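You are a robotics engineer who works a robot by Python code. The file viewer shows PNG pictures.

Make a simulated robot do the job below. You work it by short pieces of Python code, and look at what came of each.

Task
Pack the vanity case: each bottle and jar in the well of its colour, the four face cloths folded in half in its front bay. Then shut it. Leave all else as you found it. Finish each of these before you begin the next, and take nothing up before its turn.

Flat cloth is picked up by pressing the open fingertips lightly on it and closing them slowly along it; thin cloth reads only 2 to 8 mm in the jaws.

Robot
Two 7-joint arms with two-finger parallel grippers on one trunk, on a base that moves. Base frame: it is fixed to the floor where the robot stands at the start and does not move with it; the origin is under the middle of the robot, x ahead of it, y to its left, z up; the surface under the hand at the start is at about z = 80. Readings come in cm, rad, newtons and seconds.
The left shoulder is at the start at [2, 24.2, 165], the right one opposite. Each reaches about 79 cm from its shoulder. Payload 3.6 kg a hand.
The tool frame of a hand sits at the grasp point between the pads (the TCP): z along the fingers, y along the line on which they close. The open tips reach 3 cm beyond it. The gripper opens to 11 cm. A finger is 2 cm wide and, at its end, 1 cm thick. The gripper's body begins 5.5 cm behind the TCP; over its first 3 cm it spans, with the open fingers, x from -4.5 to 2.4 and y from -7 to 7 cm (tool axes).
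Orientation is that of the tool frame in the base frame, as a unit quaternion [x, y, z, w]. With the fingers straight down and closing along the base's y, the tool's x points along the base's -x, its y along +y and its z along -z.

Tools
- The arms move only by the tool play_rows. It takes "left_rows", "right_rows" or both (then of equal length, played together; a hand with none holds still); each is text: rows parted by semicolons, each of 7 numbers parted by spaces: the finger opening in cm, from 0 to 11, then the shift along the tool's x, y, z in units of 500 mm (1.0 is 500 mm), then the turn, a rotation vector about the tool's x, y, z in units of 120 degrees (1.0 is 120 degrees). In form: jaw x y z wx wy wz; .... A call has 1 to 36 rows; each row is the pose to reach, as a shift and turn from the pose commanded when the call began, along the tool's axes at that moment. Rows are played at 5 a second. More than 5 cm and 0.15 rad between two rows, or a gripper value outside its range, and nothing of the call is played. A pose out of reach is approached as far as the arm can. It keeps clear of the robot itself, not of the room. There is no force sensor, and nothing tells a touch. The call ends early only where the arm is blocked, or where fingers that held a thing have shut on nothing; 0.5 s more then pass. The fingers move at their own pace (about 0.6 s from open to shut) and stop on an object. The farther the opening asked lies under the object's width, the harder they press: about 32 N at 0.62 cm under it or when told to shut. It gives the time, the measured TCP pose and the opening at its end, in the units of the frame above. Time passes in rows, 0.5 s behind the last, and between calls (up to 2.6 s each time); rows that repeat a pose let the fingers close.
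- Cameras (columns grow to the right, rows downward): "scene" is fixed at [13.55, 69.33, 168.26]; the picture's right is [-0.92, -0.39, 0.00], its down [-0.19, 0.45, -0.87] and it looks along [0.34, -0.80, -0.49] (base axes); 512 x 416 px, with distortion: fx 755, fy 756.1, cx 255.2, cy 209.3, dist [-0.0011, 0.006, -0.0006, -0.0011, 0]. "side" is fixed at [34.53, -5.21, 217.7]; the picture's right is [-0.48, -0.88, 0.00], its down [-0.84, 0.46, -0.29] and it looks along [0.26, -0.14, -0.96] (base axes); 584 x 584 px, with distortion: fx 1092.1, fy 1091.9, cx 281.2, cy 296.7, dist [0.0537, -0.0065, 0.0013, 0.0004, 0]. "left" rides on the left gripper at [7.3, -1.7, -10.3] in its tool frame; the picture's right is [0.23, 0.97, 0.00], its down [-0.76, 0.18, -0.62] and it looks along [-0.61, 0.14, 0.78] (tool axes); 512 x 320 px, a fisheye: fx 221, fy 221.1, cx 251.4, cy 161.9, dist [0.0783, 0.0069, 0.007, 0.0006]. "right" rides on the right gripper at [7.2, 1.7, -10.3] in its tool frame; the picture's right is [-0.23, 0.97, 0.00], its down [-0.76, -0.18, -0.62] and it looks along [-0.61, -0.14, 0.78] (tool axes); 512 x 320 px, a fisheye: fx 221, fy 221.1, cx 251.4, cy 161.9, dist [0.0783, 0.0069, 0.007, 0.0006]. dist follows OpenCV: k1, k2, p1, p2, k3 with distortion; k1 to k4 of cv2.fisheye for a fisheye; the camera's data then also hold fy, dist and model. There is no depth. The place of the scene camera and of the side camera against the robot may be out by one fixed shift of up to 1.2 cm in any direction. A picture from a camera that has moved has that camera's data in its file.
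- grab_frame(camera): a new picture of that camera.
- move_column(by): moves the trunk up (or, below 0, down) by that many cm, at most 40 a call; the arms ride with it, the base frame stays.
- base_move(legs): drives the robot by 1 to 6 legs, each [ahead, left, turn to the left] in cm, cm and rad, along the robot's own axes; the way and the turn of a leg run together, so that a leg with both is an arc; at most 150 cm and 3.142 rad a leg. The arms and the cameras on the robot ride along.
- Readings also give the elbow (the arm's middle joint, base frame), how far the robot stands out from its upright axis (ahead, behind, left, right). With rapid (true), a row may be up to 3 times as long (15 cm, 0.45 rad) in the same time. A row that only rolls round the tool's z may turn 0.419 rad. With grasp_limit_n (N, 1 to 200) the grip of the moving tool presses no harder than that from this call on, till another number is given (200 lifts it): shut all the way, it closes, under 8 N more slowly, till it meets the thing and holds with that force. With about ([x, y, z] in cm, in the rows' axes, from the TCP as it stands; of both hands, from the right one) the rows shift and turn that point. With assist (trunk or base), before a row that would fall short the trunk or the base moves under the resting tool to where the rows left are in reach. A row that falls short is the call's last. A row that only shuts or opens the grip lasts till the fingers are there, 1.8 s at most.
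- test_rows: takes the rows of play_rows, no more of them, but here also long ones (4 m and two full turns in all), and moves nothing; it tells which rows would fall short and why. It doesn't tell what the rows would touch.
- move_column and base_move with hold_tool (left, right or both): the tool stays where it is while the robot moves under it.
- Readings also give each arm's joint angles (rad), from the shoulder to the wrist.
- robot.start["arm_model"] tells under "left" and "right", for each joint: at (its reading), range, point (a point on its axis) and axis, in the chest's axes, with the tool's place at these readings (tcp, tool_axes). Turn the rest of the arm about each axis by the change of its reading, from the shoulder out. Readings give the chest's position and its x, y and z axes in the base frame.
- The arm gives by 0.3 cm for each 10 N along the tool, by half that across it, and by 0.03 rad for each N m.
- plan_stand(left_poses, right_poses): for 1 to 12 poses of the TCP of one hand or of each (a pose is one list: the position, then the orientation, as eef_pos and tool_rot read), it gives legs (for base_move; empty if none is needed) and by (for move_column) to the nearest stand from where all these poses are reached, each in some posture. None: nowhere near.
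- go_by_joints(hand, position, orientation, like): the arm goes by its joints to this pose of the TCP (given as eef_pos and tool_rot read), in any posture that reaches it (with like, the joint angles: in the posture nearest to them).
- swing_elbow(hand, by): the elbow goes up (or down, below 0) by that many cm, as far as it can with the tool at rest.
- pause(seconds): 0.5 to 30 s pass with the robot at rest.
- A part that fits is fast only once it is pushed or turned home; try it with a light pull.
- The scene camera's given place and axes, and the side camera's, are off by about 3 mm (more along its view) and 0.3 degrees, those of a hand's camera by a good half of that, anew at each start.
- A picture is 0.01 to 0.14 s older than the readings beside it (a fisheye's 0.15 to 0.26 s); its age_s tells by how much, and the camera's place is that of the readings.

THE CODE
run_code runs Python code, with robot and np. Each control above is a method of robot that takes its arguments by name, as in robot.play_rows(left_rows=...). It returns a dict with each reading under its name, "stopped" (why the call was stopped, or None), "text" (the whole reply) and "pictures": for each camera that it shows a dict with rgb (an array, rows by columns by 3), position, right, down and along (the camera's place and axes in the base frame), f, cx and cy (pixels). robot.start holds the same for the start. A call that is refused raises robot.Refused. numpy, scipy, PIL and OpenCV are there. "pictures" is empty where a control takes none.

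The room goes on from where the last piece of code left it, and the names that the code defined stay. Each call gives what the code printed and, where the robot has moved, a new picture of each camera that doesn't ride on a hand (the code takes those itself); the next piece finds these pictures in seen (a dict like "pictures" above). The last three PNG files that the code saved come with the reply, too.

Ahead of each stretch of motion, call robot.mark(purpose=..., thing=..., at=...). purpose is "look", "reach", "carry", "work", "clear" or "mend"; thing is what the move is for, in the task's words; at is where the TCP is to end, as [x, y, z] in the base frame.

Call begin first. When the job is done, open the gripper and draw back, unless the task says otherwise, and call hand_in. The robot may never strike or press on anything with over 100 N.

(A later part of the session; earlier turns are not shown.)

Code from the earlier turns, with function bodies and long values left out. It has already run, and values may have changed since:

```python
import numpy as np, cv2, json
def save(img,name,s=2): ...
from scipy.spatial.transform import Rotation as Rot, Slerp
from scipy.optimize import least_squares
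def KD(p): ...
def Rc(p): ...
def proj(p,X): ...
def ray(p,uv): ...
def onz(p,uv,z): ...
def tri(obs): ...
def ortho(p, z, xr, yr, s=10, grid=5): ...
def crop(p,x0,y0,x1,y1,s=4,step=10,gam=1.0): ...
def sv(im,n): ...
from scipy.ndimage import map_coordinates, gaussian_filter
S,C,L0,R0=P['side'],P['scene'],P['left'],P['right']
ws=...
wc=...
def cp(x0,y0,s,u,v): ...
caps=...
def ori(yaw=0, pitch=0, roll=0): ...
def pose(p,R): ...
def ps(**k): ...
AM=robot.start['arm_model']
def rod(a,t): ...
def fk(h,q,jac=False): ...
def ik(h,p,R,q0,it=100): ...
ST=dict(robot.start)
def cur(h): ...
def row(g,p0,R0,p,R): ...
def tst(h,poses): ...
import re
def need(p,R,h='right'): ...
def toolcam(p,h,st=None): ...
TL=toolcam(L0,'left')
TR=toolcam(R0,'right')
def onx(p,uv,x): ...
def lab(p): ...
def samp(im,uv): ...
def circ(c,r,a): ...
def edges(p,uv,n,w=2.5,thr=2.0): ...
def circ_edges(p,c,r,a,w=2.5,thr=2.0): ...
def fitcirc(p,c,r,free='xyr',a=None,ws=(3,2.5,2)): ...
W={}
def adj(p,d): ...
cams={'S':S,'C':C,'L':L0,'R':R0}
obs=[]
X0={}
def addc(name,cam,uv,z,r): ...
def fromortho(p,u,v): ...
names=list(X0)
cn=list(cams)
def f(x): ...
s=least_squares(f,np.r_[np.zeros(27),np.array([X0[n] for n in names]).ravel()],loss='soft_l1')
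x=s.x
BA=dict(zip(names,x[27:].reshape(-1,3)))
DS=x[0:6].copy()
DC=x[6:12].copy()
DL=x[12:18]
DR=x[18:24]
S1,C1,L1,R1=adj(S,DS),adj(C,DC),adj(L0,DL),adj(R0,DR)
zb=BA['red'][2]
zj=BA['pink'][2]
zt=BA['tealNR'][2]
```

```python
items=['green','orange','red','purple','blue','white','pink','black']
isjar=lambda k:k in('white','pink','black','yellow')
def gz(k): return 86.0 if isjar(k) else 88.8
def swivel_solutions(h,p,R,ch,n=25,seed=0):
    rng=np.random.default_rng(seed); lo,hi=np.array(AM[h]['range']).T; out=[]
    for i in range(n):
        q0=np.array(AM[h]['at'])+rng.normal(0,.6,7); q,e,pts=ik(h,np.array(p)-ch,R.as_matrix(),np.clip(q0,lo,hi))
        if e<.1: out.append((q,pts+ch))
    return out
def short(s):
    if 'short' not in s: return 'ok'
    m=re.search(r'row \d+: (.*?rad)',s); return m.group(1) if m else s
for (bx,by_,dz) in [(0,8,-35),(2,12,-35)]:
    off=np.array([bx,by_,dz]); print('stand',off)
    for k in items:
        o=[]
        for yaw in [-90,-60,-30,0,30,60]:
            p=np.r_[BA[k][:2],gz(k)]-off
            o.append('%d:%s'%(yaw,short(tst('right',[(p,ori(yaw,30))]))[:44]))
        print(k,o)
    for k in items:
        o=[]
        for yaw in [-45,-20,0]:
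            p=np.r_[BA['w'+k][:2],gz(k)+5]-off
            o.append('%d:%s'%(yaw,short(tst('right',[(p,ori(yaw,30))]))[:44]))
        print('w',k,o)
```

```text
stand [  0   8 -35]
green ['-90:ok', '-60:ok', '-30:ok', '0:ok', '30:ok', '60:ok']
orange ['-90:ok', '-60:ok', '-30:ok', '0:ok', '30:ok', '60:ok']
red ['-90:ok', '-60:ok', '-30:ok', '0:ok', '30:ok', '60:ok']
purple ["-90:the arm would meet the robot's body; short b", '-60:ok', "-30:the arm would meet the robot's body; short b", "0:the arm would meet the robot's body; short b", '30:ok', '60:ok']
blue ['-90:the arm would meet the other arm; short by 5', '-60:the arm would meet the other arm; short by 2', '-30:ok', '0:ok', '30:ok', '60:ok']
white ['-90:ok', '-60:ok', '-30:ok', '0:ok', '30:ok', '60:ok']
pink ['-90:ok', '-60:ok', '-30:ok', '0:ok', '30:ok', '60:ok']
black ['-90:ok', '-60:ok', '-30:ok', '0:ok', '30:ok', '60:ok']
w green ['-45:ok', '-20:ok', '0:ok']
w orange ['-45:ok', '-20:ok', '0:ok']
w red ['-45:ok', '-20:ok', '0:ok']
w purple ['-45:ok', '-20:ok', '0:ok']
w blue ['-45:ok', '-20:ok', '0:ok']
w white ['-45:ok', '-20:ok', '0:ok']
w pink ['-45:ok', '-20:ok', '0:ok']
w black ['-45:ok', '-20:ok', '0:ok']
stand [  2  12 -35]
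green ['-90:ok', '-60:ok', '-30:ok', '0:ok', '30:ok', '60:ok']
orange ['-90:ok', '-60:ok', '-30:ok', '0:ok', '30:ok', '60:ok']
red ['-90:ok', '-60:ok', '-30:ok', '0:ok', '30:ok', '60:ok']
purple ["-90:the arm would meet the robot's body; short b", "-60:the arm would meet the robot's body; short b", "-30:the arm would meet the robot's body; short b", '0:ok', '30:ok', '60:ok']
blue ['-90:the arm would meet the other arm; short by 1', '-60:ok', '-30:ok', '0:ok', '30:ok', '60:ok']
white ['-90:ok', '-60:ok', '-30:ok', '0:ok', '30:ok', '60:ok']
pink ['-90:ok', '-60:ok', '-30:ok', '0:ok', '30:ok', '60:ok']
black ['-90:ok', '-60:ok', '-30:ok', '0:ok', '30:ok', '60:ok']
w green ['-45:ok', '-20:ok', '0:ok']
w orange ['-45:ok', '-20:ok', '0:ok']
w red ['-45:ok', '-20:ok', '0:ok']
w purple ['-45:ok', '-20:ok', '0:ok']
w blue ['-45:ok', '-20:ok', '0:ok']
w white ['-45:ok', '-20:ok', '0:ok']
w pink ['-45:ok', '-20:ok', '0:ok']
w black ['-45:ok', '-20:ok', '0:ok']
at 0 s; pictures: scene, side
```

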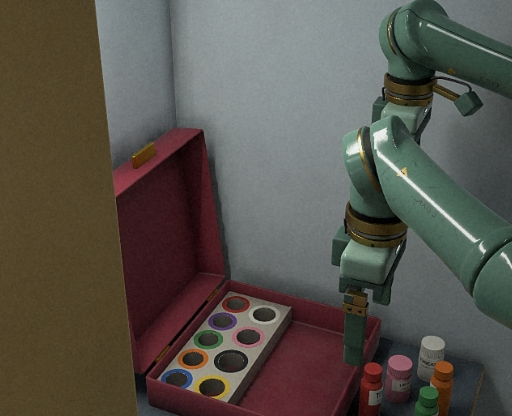

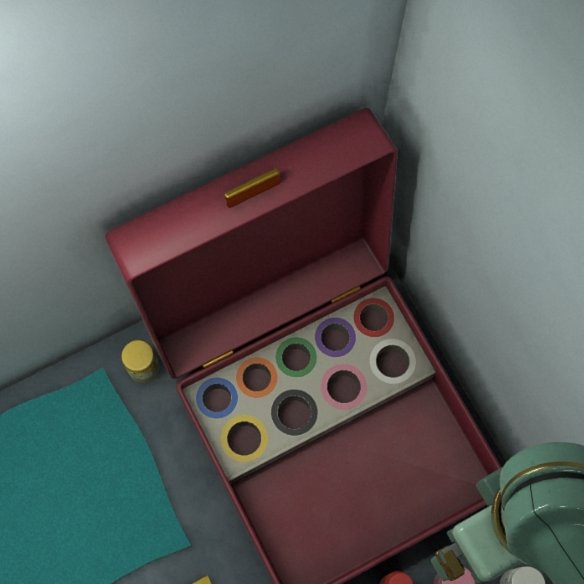

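```python
np.set_printoptions(suppress=True,precision=2,linewidth=170)
ch=np.array([0,10,130.3])
for nm,p,R in [('green',(22.4,-17.7,88.8),ori(0,30)),('green hover',(22.4,-17.7,99),ori(0,30)),('white',(24.5,-33,86),ori(-45,30)),('purple',(23.5,-2.8,88.8),ori(25,30)),('wred',(61.3,-34.2,94),ori(-45,30)),('wblue',(61.6,-12,94),ori(0,30))]:
    so=swivel_solutions('right',p,R,ch,30); so.sort(key=lambda a:a[1][3][1]); print(nm)
    for q,pts in so[::max(1,len(so)//6)]: print('  ',q,pts[3],pts[5])
```

```text
green
   [-0.03  1.21 -1.08  2.4   0.28 -1.34  1.82] [  3.   -42.44 116.58] [ 12.9  -17.71 105.26]
   [-0.64  0.78 -0.28  2.4   0.38 -1.31  1.18] [ -9.38 -35.54 110.12] [ 12.9  -17.71 105.25]
   [-0.7   0.53 -0.12  2.4   0.44 -1.32  0.88] [-13.38 -29.65 107.51] [ 12.9  -17.71 105.25]
   [-0.71  0.13  0.08  2.4   0.52 -1.38  0.44] [-16.04 -18.5  104.74] [ 12.89 -17.7  105.25]
   [-0.68 -0.12  0.21  2.4   0.57 -1.43  0.16] [-15.21 -10.89 104.01] [ 12.89 -17.7  105.25]
   [-0.6  -0.38  0.35  2.4   0.61 -1.49 -0.11] [-12.4   -3.66 104.22] [ 12.89 -17.7  105.25]
green hover
white
   [-0.29  1.27 -0.65  2.14  0.52 -1.38  2.32] [  1.09 -43.4  118.79] [ 17.78 -26.29 102.46]
   [-0.61  0.65  0.05  2.14  0.49 -1.47  1.61] [ -9.82 -33.07 107.99] [ 17.77 -26.29 102.45]
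   [-0.57  0.38  0.2   2.14  0.46 -1.49  1.32] [-11.11 -26.38 104.3 ] [ 17.77 -26.29 102.45]
   [-0.53  0.24  0.29  2.14  0.44 -1.49  1.15] [-10.89 -22.26 102.62] [ 17.77 -26.28 102.45]
   [-0.38 -0.12  0.53  2.14  0.38 -1.48  0.71] [ -7.16 -11.77 100.14] [ 17.77 -26.28 102.46]
   [-0.26 -0.29  0.68  2.14  0.34 -1.46  0.47] [ -3.69  -7.01 100.04] [ 17.77 -26.28 102.45]
purple
   [ 0.31  0.83 -1.39  2.34  0.44 -1.53  1.51] [  9.6  -35.14 108.05] [ 14.89  -6.82 105.26]
   [-0.23  0.6  -0.78  2.34  0.42 -1.52  0.99] [ -2.18 -30.13 103.39] [ 14.89  -6.83 105.25]
   [-0.37  0.46 -0.62  2.34  0.41 -1.51  0.78] [ -6.09 -26.56 102.4 ] [ 14.89  -6.82 105.25]
   [-0.52  0.21 -0.41  2.34  0.39 -1.5   0.45] [-10.99 -19.38 101.97] [ 14.89  -6.82 105.25]
   [-0.6  -0.03 -0.27  2.34  0.38 -1.48  0.16] [-13.4  -12.44 102.76] [ 14.89  -6.82 105.25]
   [-0.67 -0.34 -0.12  2.34  0.38 -1.46 -0.21] [-13.85  -3.33 105.23] [ 14.88  -6.82 105.25]
wred
   [ 0.96  0.53 -0.85  0.78  0.89 -1.34  1.39] [ 26.09 -28.01 115.61] [ 54.57 -27.49 110.45]
   [ 0.86  0.4  -0.41  0.78  0.59 -1.42  1.24] [ 25.82 -25.36 113.08] [ 54.57 -27.49 110.45]
   [ 0.84  0.36 -0.29  0.78  0.5  -1.42  1.19] [ 25.87 -24.39 112.54] [ 54.57 -27.49 110.45]
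   [ 0.83  0.32 -0.18  0.78  0.41 -1.43  1.15] [ 25.94 -23.52 112.15] [ 54.56 -27.48 110.46]
   [ 0.83  0.24  0.02  0.78  0.24 -1.42  1.05] [ 26.22 -21.7  111.68] [ 54.56 -27.48 110.46]
   [ 0.83  0.19  0.14  0.78  0.14 -1.41  1.  ] [ 26.48 -20.6  111.6 ] [ 54.57 -27.49 110.45]
wblue
   [ 0.93  0.43 -1.02  1.13  1.   -1.27  0.98] [ 26.37 -24.92 113.58] [ 52.09 -12.01 110.45]
   [ 0.73  0.24 -0.5   1.13  0.74 -1.44  0.77] [ 24.33 -20.1  108.89] [ 52.07 -12.   110.46]
   [ 0.71  0.2  -0.43  1.13  0.69 -1.46  0.73] [ 24.11 -19.15 108.43] [ 52.09 -12.01 110.45]
   [ 0.69  0.15 -0.34  1.13  0.64 -1.48  0.68] [ 23.88 -17.97 107.95] [ 52.09 -12.01 110.45]
   [ 0.66  0.04 -0.15  1.13  0.5  -1.5   0.55] [ 23.46 -14.98 107.24] [ 52.08 -12.01 110.46]
   [ 0.66 -0.03 -0.02  1.13  0.41 -1.5   0.47] [ 23.36 -13.08 107.15] [ 52.09 -12.   110.45]
at 0 s; pictures: none, as the robot has not moved
```

```python
def wrd(p,R,off): 
    w=np.array(p)-19*R.apply([0,0,1]); return np.linalg.norm(w-(np.array([1.97,-24.16,165.0])+off))
for (bx,by_,dz) in [(6,15,-29)]:
    off=np.array([bx,by_,dz]); print('stand',off)
    for k in items:
        o=[]
        for yaw in [-45,-20,0,20,40]:
            p=np.r_[BA[k][:2],gz(k)]; R=ori(yaw,30)
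            o.append('%d:%s %.0f'%(yaw,short(tst('right',[(p+[0,0,6]-off,R),(p-off,R)]))[:36],wrd(p+[0,0,6],R,off)))
        print(k,o)
    for k in items:
        o=[]
        for yaw in [-45,-35,-20,0]:
            p=np.r_[BA['w'+k][:2],gz(k)]; R=ori(yaw,30)
            o.append('%d:%s %.1f'%(yaw,short(tst('right',[(p-off,R)]))[:30],wrd(p,R,off)))
        print('w',k,o)
```

```text
stand [  6  15 -29]
green ['-45:ok 26', '-20:ok 26', '0:ok 27', '20:ok 28', '40:ok 30']
orange ['-45:ok 27', '-20:ok 28', '0:ok 29', '20:ok 31', '40:ok 33']
red ['-45:ok 30', '-20:ok 30', '0:ok 30', '20:ok 32', '40:ok 34']
purple ["-45:the arm would meet the robot's body; 29", "-20:the arm would meet the robot's body; 27", '0:ok 26', '20:ok 26', '40:ok 26']
blue ['-45:ok 32', '-20:ok 30', '0:ok 29', '20:ok 28', '40:ok 29']
white ['-45:ok 34', '-20:ok 35', '0:ok 37', '20:ok 39', '40:ok 42']
pink ['-45:ok 32', '-20:ok 33', '0:ok 34', '20:ok 36', '40:ok 38']
black ['-45:ok 30', '-20:ok 29', '0:ok 28', '20:ok 29', '40:ok 30']
w green ['-45:ok 56.4', '-35:ok 55.7', '-20:ok 55.1', '0:ok 55.4']
w orange ['-45:ok 56.1', '-35:ok 55.2', '-20:ok 54.4', '0:ok 54.4']
w red ['-45:ok 58.7', '-35:ok 58.3', '-20:ok 58.2', '0:ok 59.0']
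w purple ['-45:ok 57.3', '-35:ok 56.7', '-20:ok 56.4', '0:ok 57.0']
w blue ['-45:ok 56.3', '-35:ok 55.3', '-20:ok 54.3', '0:ok 53.9']
w white ['-45:ok 55.4', '-35:ok 55.0', '-20:ok 55.0', '0:ok 56.0']
w pink ['-45:ok 53.7', '-35:ok 53.1', '-20:ok 52.8', '0:ok 53.4']
w black ['-45:ok 52.9', '-35:ok 52.1', '-20:ok 51.5', '0:ok 51.7']
at 0 s; pictures: scene, side
```

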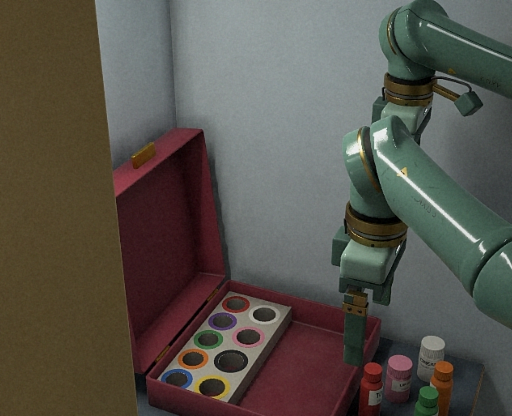

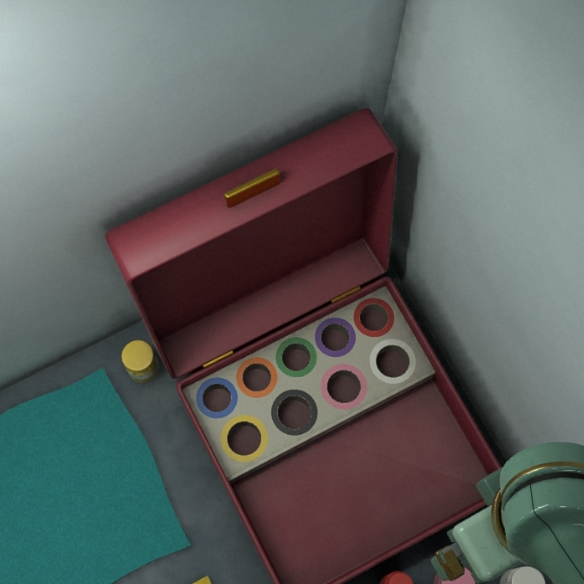

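```python
CMD={}
def upd(r,sync=None):
    for k,v in r.items():
        if k not in('pictures','text'): ST[k]=v
    for h in (sync or []): CMD[h]=cur(h)
def show(r=None):
    for k in ['stopped','time_s','left_eef_pos','left_finger_gap','left_elbow','right_eef_pos','right_finger_gap','right_elbow','robot x, y, heading','chest position']:
        print(k,ST.get(k),end='; ')
    print()
robot.mark(purpose='reach',thing='red bottle',at=[31.4,-19.7,88.8])
r=robot.base_move(legs=[[0,15,0],[6,0,0]]); upd(r,['left','right']); print(r['text'])
if not r['stopped']:
    r=robot.move_column(by=-17); upd(r,['left','right']); print(r['text'])
```

```text
time_s: 5.1
left_eef_pos: [30.28, 15.37, 115.38]
left_tool_rot: [0.001, 1.0, 0.001, -0.005]
left_finger_gap: 10.98
left_joint angles: [0.152, -0.01, -0.831, 1.548, 0.803, -2.053, 1.525]
left_elbow: [10.81, 36.61, 134.39]
right_eef_pos: [33.89, -11.51, 121.19]
right_tool_rot: [0.003, 1.0, -0.002, 0.001]
right_finger_gap: 10.98
right_joint angles: [-0.045, 0.145, -0.042, 1.932, 1.054, -2.398, 1.004]
right_elbow: [5.6, -13.6, 134.02]
trunk travel left (down, up): [-76.3, 0.0]
robot x, y, heading: [2.24, 14.63, -0.0]
stands out: [38.0, 29.0, 31.0, 34.0]
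chest position: [2.12, 14.94, 165.23]
chest axes: [[1.0, -0.0014, 0.0008], [0.0014, 1.0, 0.0001], [-0.0008, 0.0, 1.0]]
stopped in leg 2: the robot was blocked (the scanner: something stands in the base's way); the commanded pose is now the measured one
at 5 s; pictures: scene, side
```

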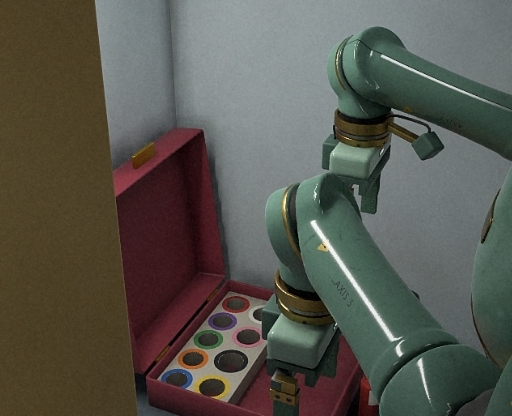

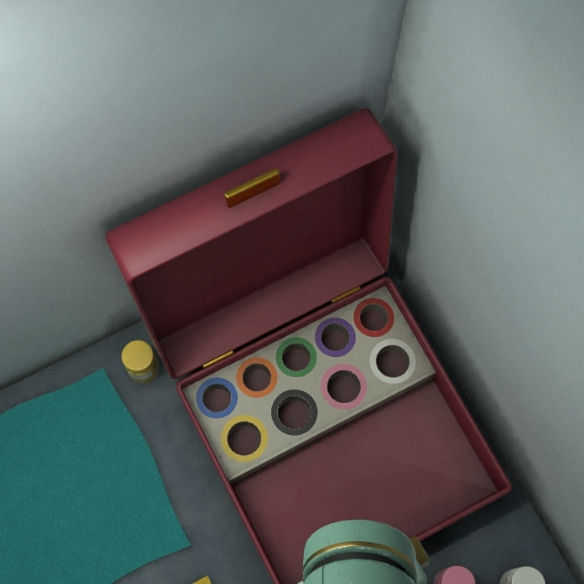

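```python
def grab(c):
    r=robot.grab_frame(camera=c); upd(r); return r['pictures'][c]
L2,R2,S2=grab('left'),grab('right'),grab('side')
r=robot.move_column(by=-17); upd(r,['left','right']); print(r['text'])
L3,R3=grab('left'),grab('right')
sv(np.vstack([np.hstack([L2['rgb'],R2['rgb']]),np.hstack([L3['rgb'],R3['rgb']])]),'a.png')
```

```text
time_s: 7.7
left_eef_pos: [30.25, 15.33, 98.43]
left_tool_rot: [0.001, 1.0, 0.0, -0.005]
left_finger_gap: 10.98
left_joint angles: [0.152, -0.01, -0.833, 1.56, 0.799, -2.058, 1.529]
left_elbow: [10.82, 36.6, 117.39]
right_eef_pos: [33.88, -11.48, 104.24]
right_tool_rot: [0.003, 1.0, -0.002, 0.001]
right_finger_gap: 10.98
right_joint angles: [-0.047, 0.145, -0.042, 1.944, 1.056, -2.4, 1.009]
right_elbow: [5.61, -13.61, 117.0]
trunk travel left (down, up): [-59.3, 17.0]
robot x, y, heading: [2.24, 14.63, -0.0]
stands out: [38.0, 29.0, 31.0, 34.0]
chest position: [2.42, 14.95, 148.25]
chest axes: [[1.0, -0.0014, -0.008], [0.0014, 1.0, 0.0001], [0.008, -0.0001, 1.0]]
at 8 s; pictures: scene, side, a.png
```

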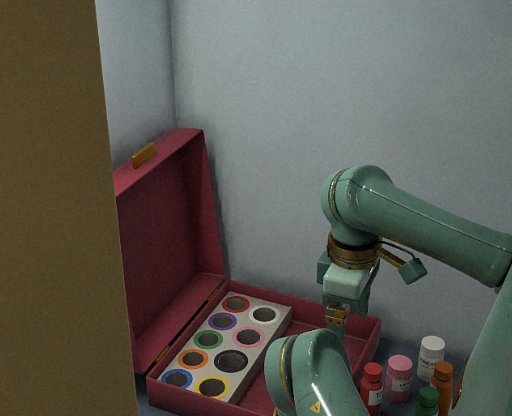

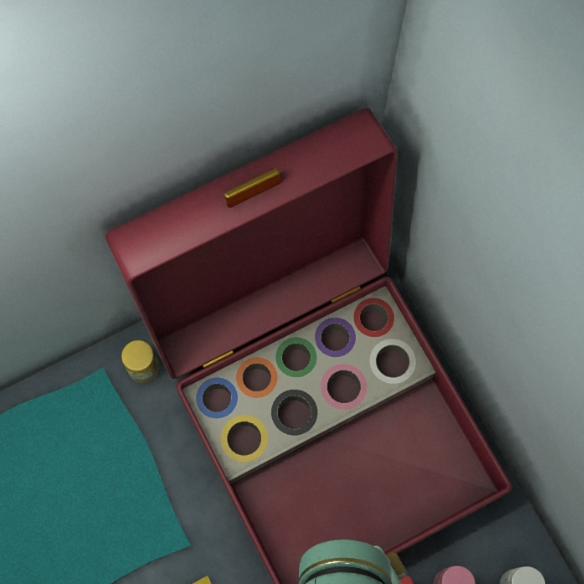

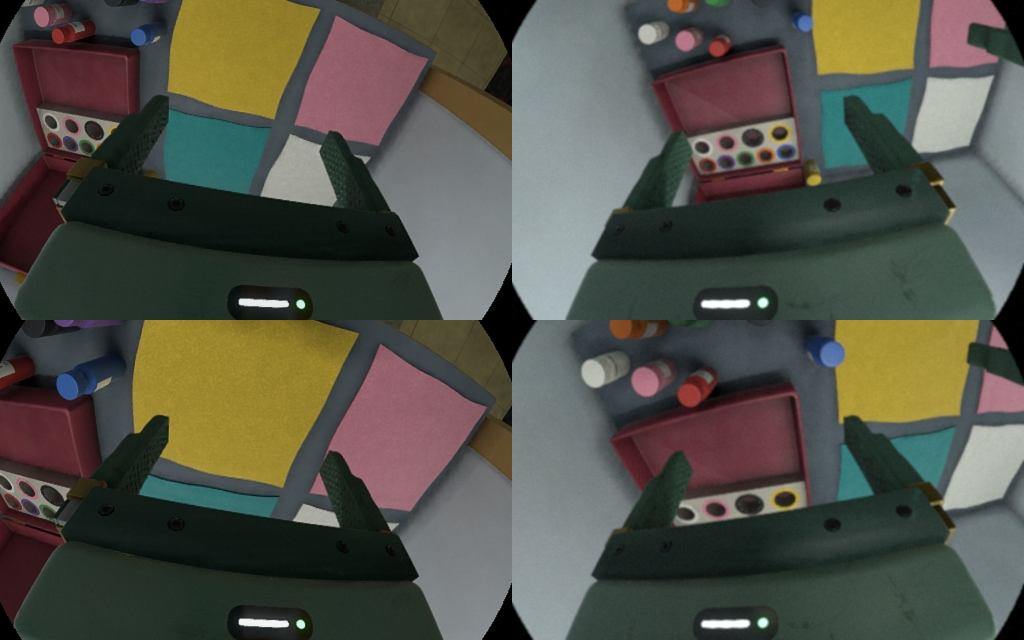

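```python
views={'L2':(L2,DL),'L3':(L3,DL),'R2':(R2,DR),'R3':(R3,DR)}
capr=lambda k:1.92 if isjar(k) else 1.38
def draw(p,cs,s=3,box=None,gam=.75):
    im=cv2.resize((255*(p['rgb']/255.)**gam).astype(np.uint8),None,fx=s,fy=s,interpolation=cv2.INTER_CUBIC)
    for c,r,*col in cs:
        uv=(proj(p,circ(c,r,np.linspace(0,2*np.pi,40)))+.5)*s-.5
        for u in uv: 
            if np.isfinite(u).all() and abs(u).max()<1e5: cv2.circle(im,(int(round(u[0])),int(round(u[1]))),1,col[0] if col else (0,255,255),-1)
    if box: im=im[box[1]*s:box[3]*s,box[0]*s:box[2]*s]
    return im
extra={'L2':['pink','red','blue','wwhite','wpink','wblack','wred','wpurple'],'L3':['blue','wwhite','wpink'],'R2':['white','pink','red','blue','wwhite','wpink','wblack','wyellow','wred','wpurple','wgreen','worange','wblue'],'R3':['white','pink','red','blue','wyellow','wblack']}
ims=[]; obs2=[]
for v,(p,d) in views.items():
    q=adj(p,d); cs=[]
    for k in extra[v]:
        r0=W[k[1:]][3] if k[1:] in W else capr(k)
        if k in('wwhite',): r0=2.08
        o,e,n=fitcirc(q,BA[k],r0,'xy',ws=(3.5,2.5,2)); cs.append((o[:3],o[3])); obs2.append((k,v,proj(q,o[:3])[0]))
        print(v,k,(o[:3]-BA[k])[:2],round(e,2),n)
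    ims.append(draw(q,cs,3,(0,0,340,210)))
sv(np.vstack([np.hstack(ims[:2]),np.hstack(ims[2:])]),'a.png')
```

```text
L2 pink [0.04 0.08] 0.08 72
L2 red [0.04 0.08] 0.09 72
L2 blue [0.03 0.01] 0.07 72
L2 wwhite [0.13 0.06] 0.13 72
L2 wpink [-0.81 -0.1 ] 0.33 47
L2 wblack [0.11 0.03] 0.08 72
L2 wred [0.08 0.07] 0.12 63
L2 wpurple [0.11 0.08] 0.09 63
L3 blue [ 0.1  -0.14] 0.06 72
L3 wwhite [ 0.28 -0.16] 0.1 42
L3 wpink [-0.55  0.21] 0.34 57
R2 white [-0.03 -0.05] 0.27 71
R2 pink [-0.   -0.06] 0.24 72
R2 red [ 0.04 -0.06] 0.19 65
R2 blue [ 0.06 -0.01] 0.13 72
R2 wwhite [-0.02  0.1 ] 0.62 71
R2 wpink [-0.92  0.1 ] 0.31 45
R2 wblack [ 0.16 -0.  ] 0.28 72
R2 wyellow [-0.89  0.39] 0.35 44
R2 wred [ 0.12 -0.14] 0.25 67
R2 wpurple [ 0.18 -0.06] 0.22 60
R2 wgreen [ 0.21 -0.05] 0.15 44
R2 worange [ 0.1  -0.02] 0.16 60
R2 wblue [ 0.05 -0.03] 0.21 64
R3 white [-0.   -0.01] 0.31 71
R3 pink [0.01 0.  ] 0.26 72
R3 red [0.05 0.03] 0.17 72
R3 blue [0.04 0.1 ] 0.12 72
R3 wyellow [0.13 0.12] 0.13 67
R3 wblack [0.24 0.06] 0.24 66
at 8 s; pictures: none, as the robot has not moved
```

```python
GR={'left':11.0,'right':11.0}
def plan(wps,smooth=1,start=None):
    # wps: list of dict(left=(p,R,g), right=(p,R,g), v=cm per row, n=min rows)
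    hs=[h for h in('left','right') if any(h in w for w in wps)]
    st={h:(start[h] if start else (np.array(CMD[h][0],float),CMD[h][1],GR[h])) for h in hs}
    keys={h:[st[h]] for h in hs}; T=[0.]
    for w in wps:
        d=w.get('n',0.01)
        for h in hs:
            p0,r0,g0=keys[h][-1]; p,R,g=w.get(h,(None,None,None))
            p=p0 if p is None else np.array(p,float); R=r0 if R is None else R; g=g0 if g is None else g
            keys[h].append((p,R,g)); d=max(d,np.linalg.norm(p-p0)/w.get('v',4.),(r0.inv()*R).magnitude()/w.get('w',.13))
        T.append(T[-1]+d)
    T=np.array(T); N=int(np.ceil(T[-1]-1e-6)); ts=np.linspace(0,T[-1],N+1); out={}
    for h in hs:
        Pp=np.array([k[0] for k in keys[h]]); G=np.array([k[2] for k in keys[h]])
        p=np.stack([np.interp(ts,T,Pp[:,i]) for i in range(3)],1); g=np.interp(ts,T,G)
        q=Slerp(T,Rot.concatenate([k[1] for k in keys[h]]))(np.clip(ts,0,T[-1])).as_quat()
        for i in range(1,len(q)):
            if q[i]@q[i-1]<0: q[i]*=-1
        A=np.c_[p,q,g]
        for _ in range(smooth):
            A=np.vstack([A[:1],A,A[-1:]]); A=(A[:-1]+A[1:])/2
        out[h]=[(a[:3],Rot.from_quat(a[3:7]),a[7]) for a in A[1:]]
    return out
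def rows_of(tr,i0=0,i1=None):
    return {h+'_rows':'; '.join(row(g,*CMD[h],p,R) for p,R,g in tr[h][i0:i1]) for h in tr}
def test(tr):
    n=len(next(iter(tr.values()))); 
    if n>36:
        idx=np.unique(np.linspace(0,n-1,36).round().astype(int)); tr={h:[tr[h][i] for i in idx] for h in tr}
    return robot.test_rows(**rows_of(tr))['text']
def play(tr,check=True,**kw):
    n=len(next(iter(tr.values())))
    if check:
        t=test(tr)
        if 'short' in t: print('NOT PLAYED:',t); raise RuntimeError('short')
    for i in range(0,n,36):
        r=robot.play_rows(**rows_of(tr,i,i+36),**kw); upd(r)
        if r['stopped'] or 'short' in r['text'] or 'now the measured' in r['text']:
            print(r['text']); 
            for h in tr: CMD[h]=cur(h)
            raise RuntimeError('stopped')
        for h in tr:
            p,R,g=tr[h][min(i+36,n)-1]; CMD[h]=(p,R); GR[h]=g
    for h in tr:
        p,R=cur(h); print(h,'rows',n,'at',p,'err',p-CMD[h][0],'rot',np.degrees((R*CMD[h][1].inv()).as_rotvec()),'gap',ST[h+'_finger_gap'],'elbow',ST[h+'_elbow'],'t',ST['time_s'])
    extra_txt=[l for l in r['text'].split('\n') if ':' not in l or l.split(':')[0] not in r]
    if extra_txt: print(extra_txt)
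    return r
def go(h,*wps,smooth=1,**kw):
    L=[]
    for w in wps:
        d={h:tuple(w[:3])}
        if len(w)>3: d.update(w[3])
        L.append(d)
    return play(plan(L,smooth),**kw)
robot.mark(purpose='reach',thing='red bottle',at=[31.4,-19.7,88.8])
go('right',((31.4,-19.7,95.0),ori(-48,37),5.5))
r=robot.move_column(by=-15,hold_tool='both'); upd(r); print(r['text'])
Rr=grab('right')
sv(draw(Rr,[(BA[k],capr(k)) for k in items],2),'a.png')
```

```text
right rows 9 at [ 31.46 -19.74  94.84] err [ 0.06 -0.04 -0.16] rot [-0.12  0.22  0.3 ] gap 5.51 elbow [-3.8, -13.99, 118.08] t 10.5
time_s: 11.8
left_eef_pos: [30.27, 15.33, 98.41]
left_tool_rot: [0.002, 1.0, 0.0, -0.005]
left_finger_gap: 10.98
left_joint angles: [0.117, -0.054, -0.768, 1.691, 0.869, -2.279, 1.604]
left_elbow: [10.0, 35.41, 113.3]
left hand out of reach, approached as far as the arm can: row 1
right_eef_pos: [31.39, -19.78, 94.85]
right_tool_rot: [0.383, 0.868, -0.13, 0.289]
right_finger_gap: 5.51
right_joint angles: [-0.386, 0.157, -0.056, 1.92, -0.049, -1.367, 1.459]
right_elbow: [-4.7, -13.89, 114.5]
trunk travel left (down, up): [-55.3, 21.0]
robot x, y, heading: [2.24, 14.63, -0.0]
stands out: [34.0, 29.0, 30.0, 39.0]
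chest position: [2.67, 14.93, 144.32]
chest axes: [[0.9999, -0.0014, -0.0143], [0.0014, 1.0, 0.0001], [0.0143, -0.0001, 0.9999]]
at 12 s; pictures: scene, side, a.png
```

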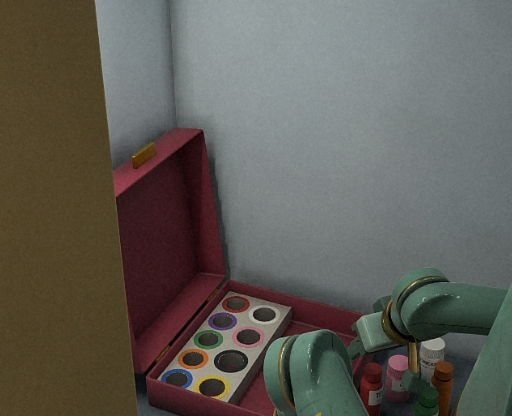

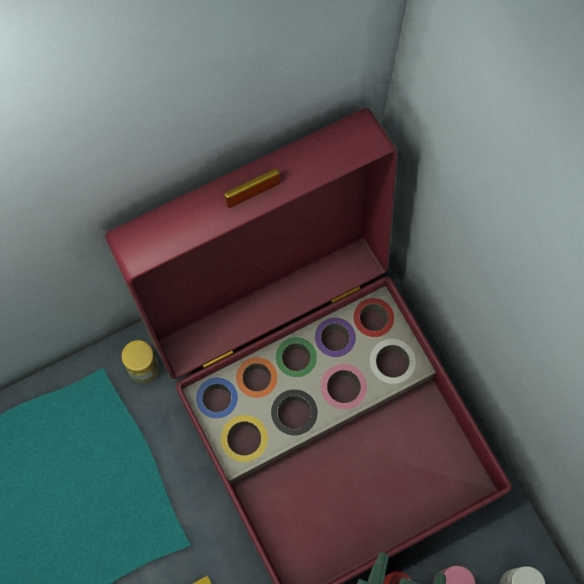

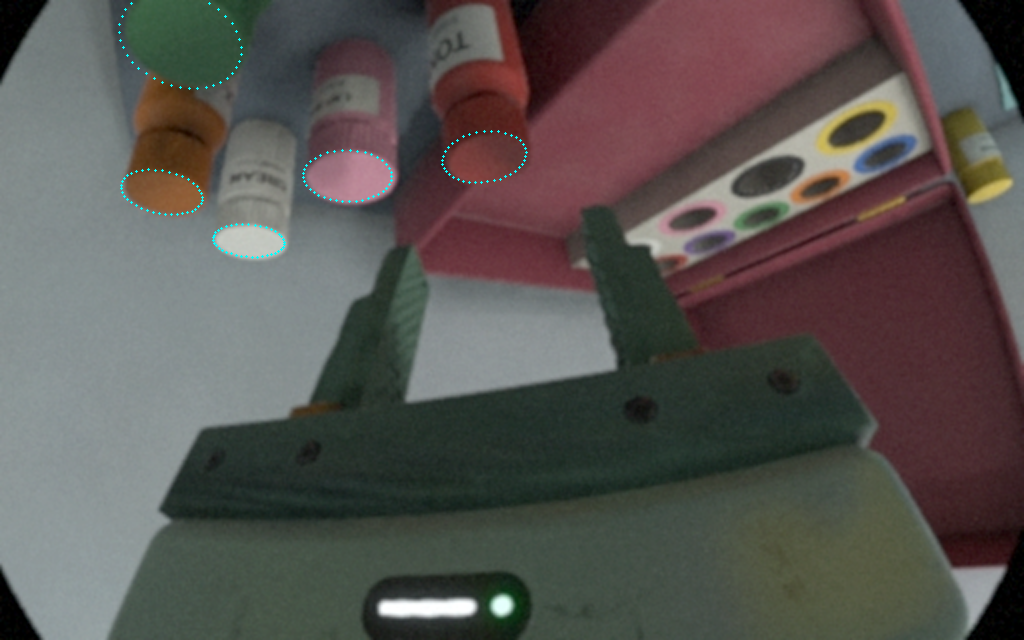

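```python
R4=Rr
CMD['left']=cur('left')
robot.mark(purpose='clear',thing='left hand, room for the trunk to sink',at=[33,20,97])
go('left',((33,20,97),ori(0,30),None))
robot.mark(purpose='reach',thing='red bottle',at=[31.4,-19.7,88.8])
r=robot.move_column(by=-11,hold_tool='both'); upd(r); print(r['text'])
Rr=grab('right'); R5=Rr
for k in ['red','orange','pink','white','green']:
    print(k,BA[k],fitcirc(R4,BA[k],capr(k),'xy')[0],fitcirc(Rr,BA[k],capr(k),'xy')[0],fitcirc(Rr,BA[k],capr(k),'xyz')[0])
sv(draw(Rr,[(BA[k],capr(k)) for k in items]+[(BA['w'+k],W[k][3]) for k in W],4,(40,0,330,160),gam=.6),'a.png')
sv(draw(Rr,[(BA['w'+k],W[k][3]) for k in W],6,(280,20,512,160),gam=.6),'b.png')
```

```text
left rows 6 at [32.93 20.02 97.04] err [-0.07  0.02  0.04] rot [-0.03 -0.13  0.11] gap 10.98 elbow [9.21, 45.31, 113.61] t 13.4
time_s: 15.6
left_eef_pos: [33.05, 20.0, 97.07]
left_tool_rot: [0.0, 0.965, -0.001, 0.26]
left_finger_gap: 10.98
left_joint angles: [0.066, 0.161, -0.906, 2.201, 0.452, -2.173, 1.585]
left_elbow: [8.29, 41.81, 101.7]
right_eef_pos: [31.44, -19.77, 94.89]
right_tool_rot: [0.383, 0.868, -0.13, 0.289]
right_finger_gap: 5.51
right_joint angles: [-0.38, 0.073, 0.04, 2.328, 0.152, -1.751, 1.339]
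right_elbow: [-4.52, -11.59, 103.4]
trunk travel left (down, up): [-44.3, 32.0]
robot x, y, heading: [2.24, 14.63, -0.0]
stands out: [34.0, 29.0, 34.0, 39.0]
chest position: [3.98, 14.94, 133.2]
chest axes: [[0.9987, -0.0014, -0.0506], [0.0014, 1.0, 0.0001], [0.0506, -0.0002, 0.9987]]
red [ 31.42 -19.67  89.85] [ 31.63 -19.72  89.85   1.38] [ 31.66 -19.69  89.85   1.38] [ 31.66 -19.68  89.87   1.38]
orange [ 21.43 -24.27  89.85] [ 21.54 -24.27  89.85   1.38] [ 21.56 -24.24  89.85   1.38] [ 21.53 -24.4   89.76   1.38]
pink [ 28.42 -25.87  87.08] [ 28.62 -25.88  87.08   1.92] [ 28.61 -25.86  87.08   1.92] [ 28.53 -25.4   87.45   1.92]
white [ 24.54 -32.89  87.06] [ 24.66 -32.97  87.06   1.92] [ 24.69 -32.94  87.06   1.92] [ 24.7  -32.4   87.36   1.92]
green [ 22.43 -17.68  89.93] [ 22.57 -17.58  89.93   1.38] [ 22.6  -17.58  89.93   1.38] [ 22.58 -17.64  89.86   1.38]
at 16 s; pictures: scene, side, a.png, b.png
```

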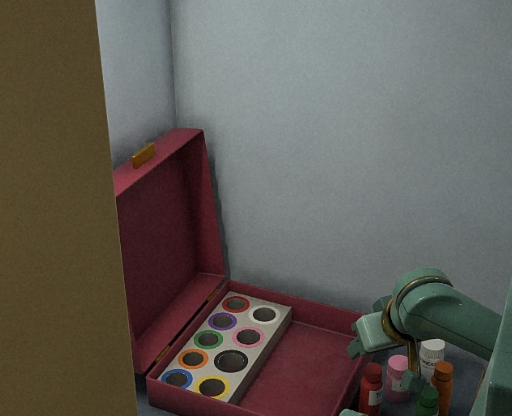

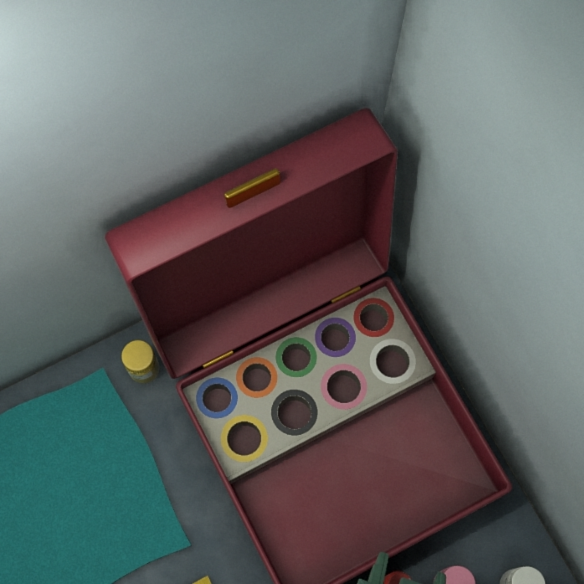

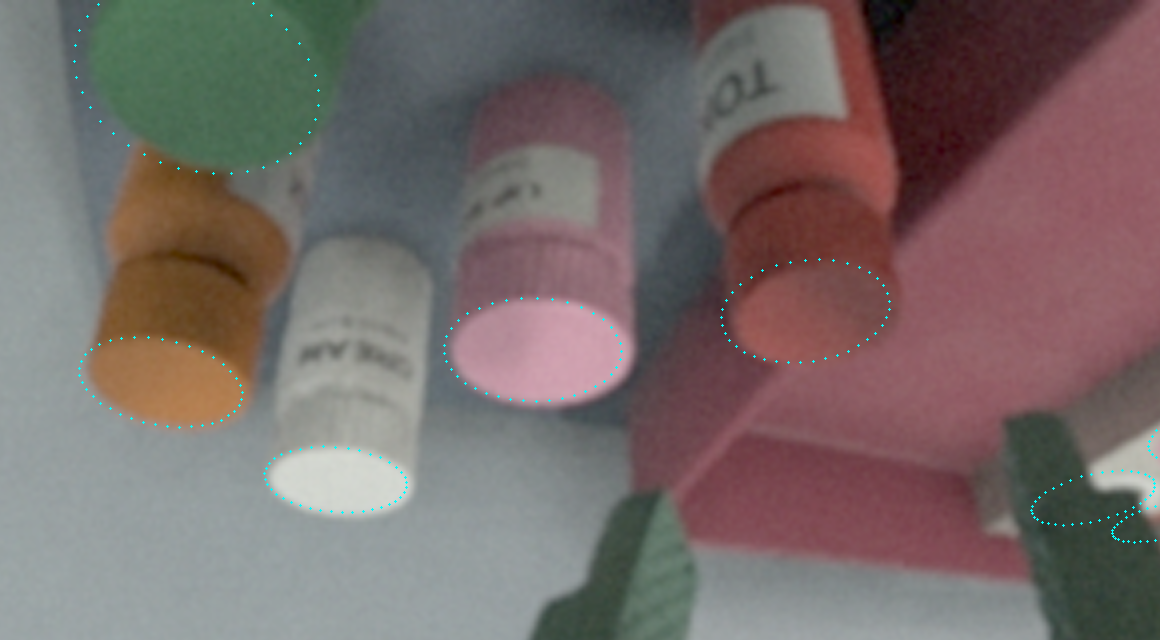

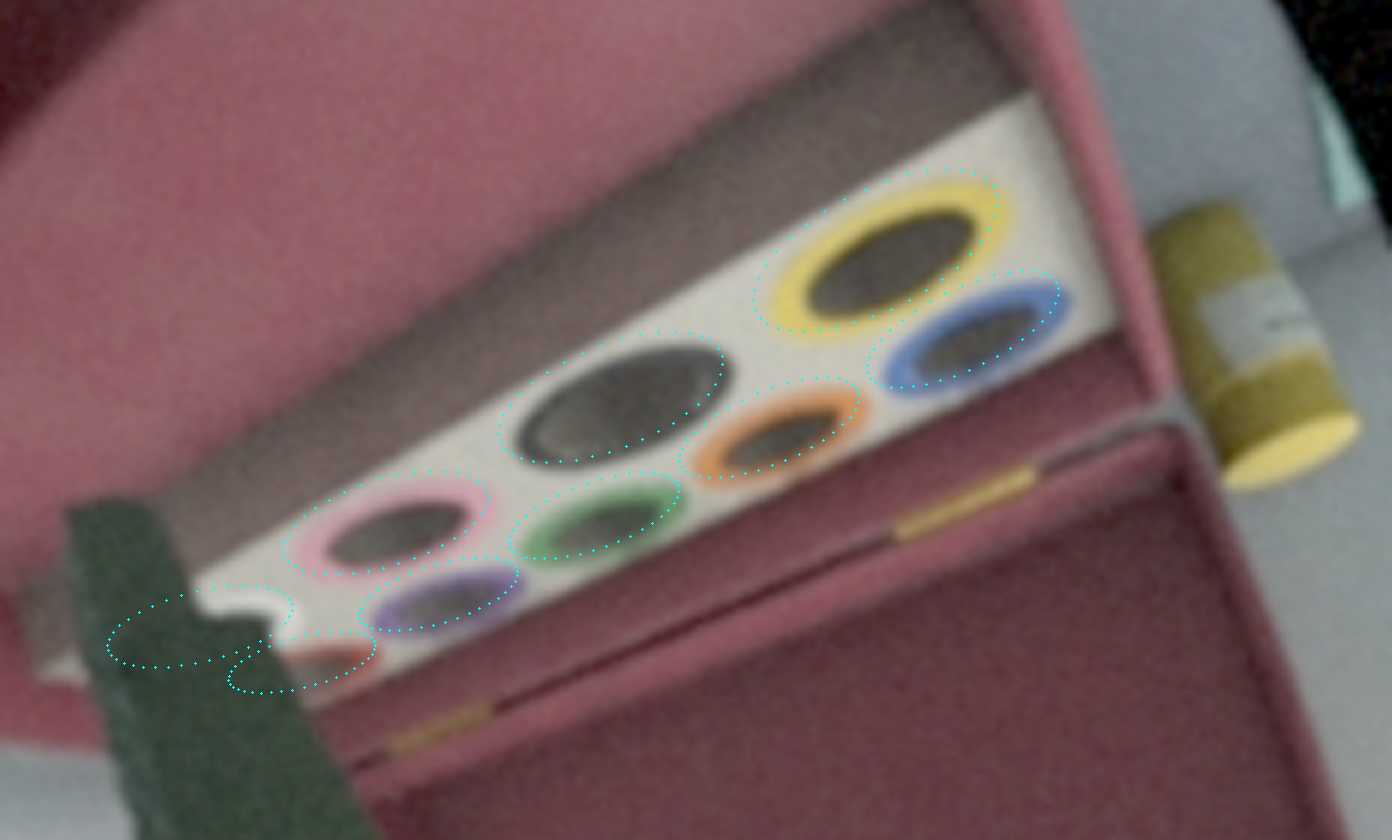

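```python
c=np.array([31.66,-19.69,89.86])
im=draw(Rr,[(c,1.38)]+[(c-[0,0,1.9],1.38,(255,255,0)),(c-[0,0,2.7],1.6,(0,255,0)),(c-[0,0,5],1.6,(0,255,0))],8,(190,0,290,110),gam=.6)
c2=np.array([21.55,-24.25,89.86])
im2=draw(Rr,[(c2,1.38)]+[(c2-[0,0,1.9],1.38,(255,255,0)),(c2-[0,0,2.7],1.6,(0,255,0))],8,(50,0,130,110),gam=.6)
sv(np.hstack([im2,im]),'a.png')
def drawl(p,segs,s=4,box=None,gam=.6,im=None):
    if im is None: im=cv2.resize((255*(p['rgb']/255.)**gam).astype(np.uint8),None,fx=s,fy=s,interpolation=cv2.INTER_CUBIC)
    for a,b in segs:
        X=np.linspace(a,b,25); uv=(proj(p,X)+.5)*s-.5
        for u in uv: cv2.circle(im,(int(round(u[0])),int(round(u[1]))),1,(255,0,255),-1)
    if box: im=im[box[1]*s:box[3]*s,box[0]*s:box[2]*s]
    return im
def fingersegs(g):
    out=[]
    for s in(-1,1):
        y=s*g/2; y2=s*(g/2+1)
        out+=[((1,y,3),(1,y,-4)),((-1,y,3),(-1,y,-4)),((1,y,3),(-1,y,3)),((1,y,3),(1,y2,3)),((1,y2,3),(1,y2,0))]
    return out
T5=toolcam(Rr,'right'); print(T5['position'],T5['along'])
sv(drawl(T5,fingersegs(5.51),6,(140,80,370,220)),'b.png')
Ll=grab('left'); TL5=toolcam(Ll,'left'); print(TL5['position'],TL5['along'])
sv(drawl(TL5,fingersegs(10.98),5,(100,80,400,220)),'c.png')
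```

```text
[  7.22   1.72 -10.31] [-0.61 -0.14  0.78]
[  7.13  -1.61 -10.3 ] [-0.61  0.14  0.78]
at 16 s; pictures: a.png, b.png, c.png
```

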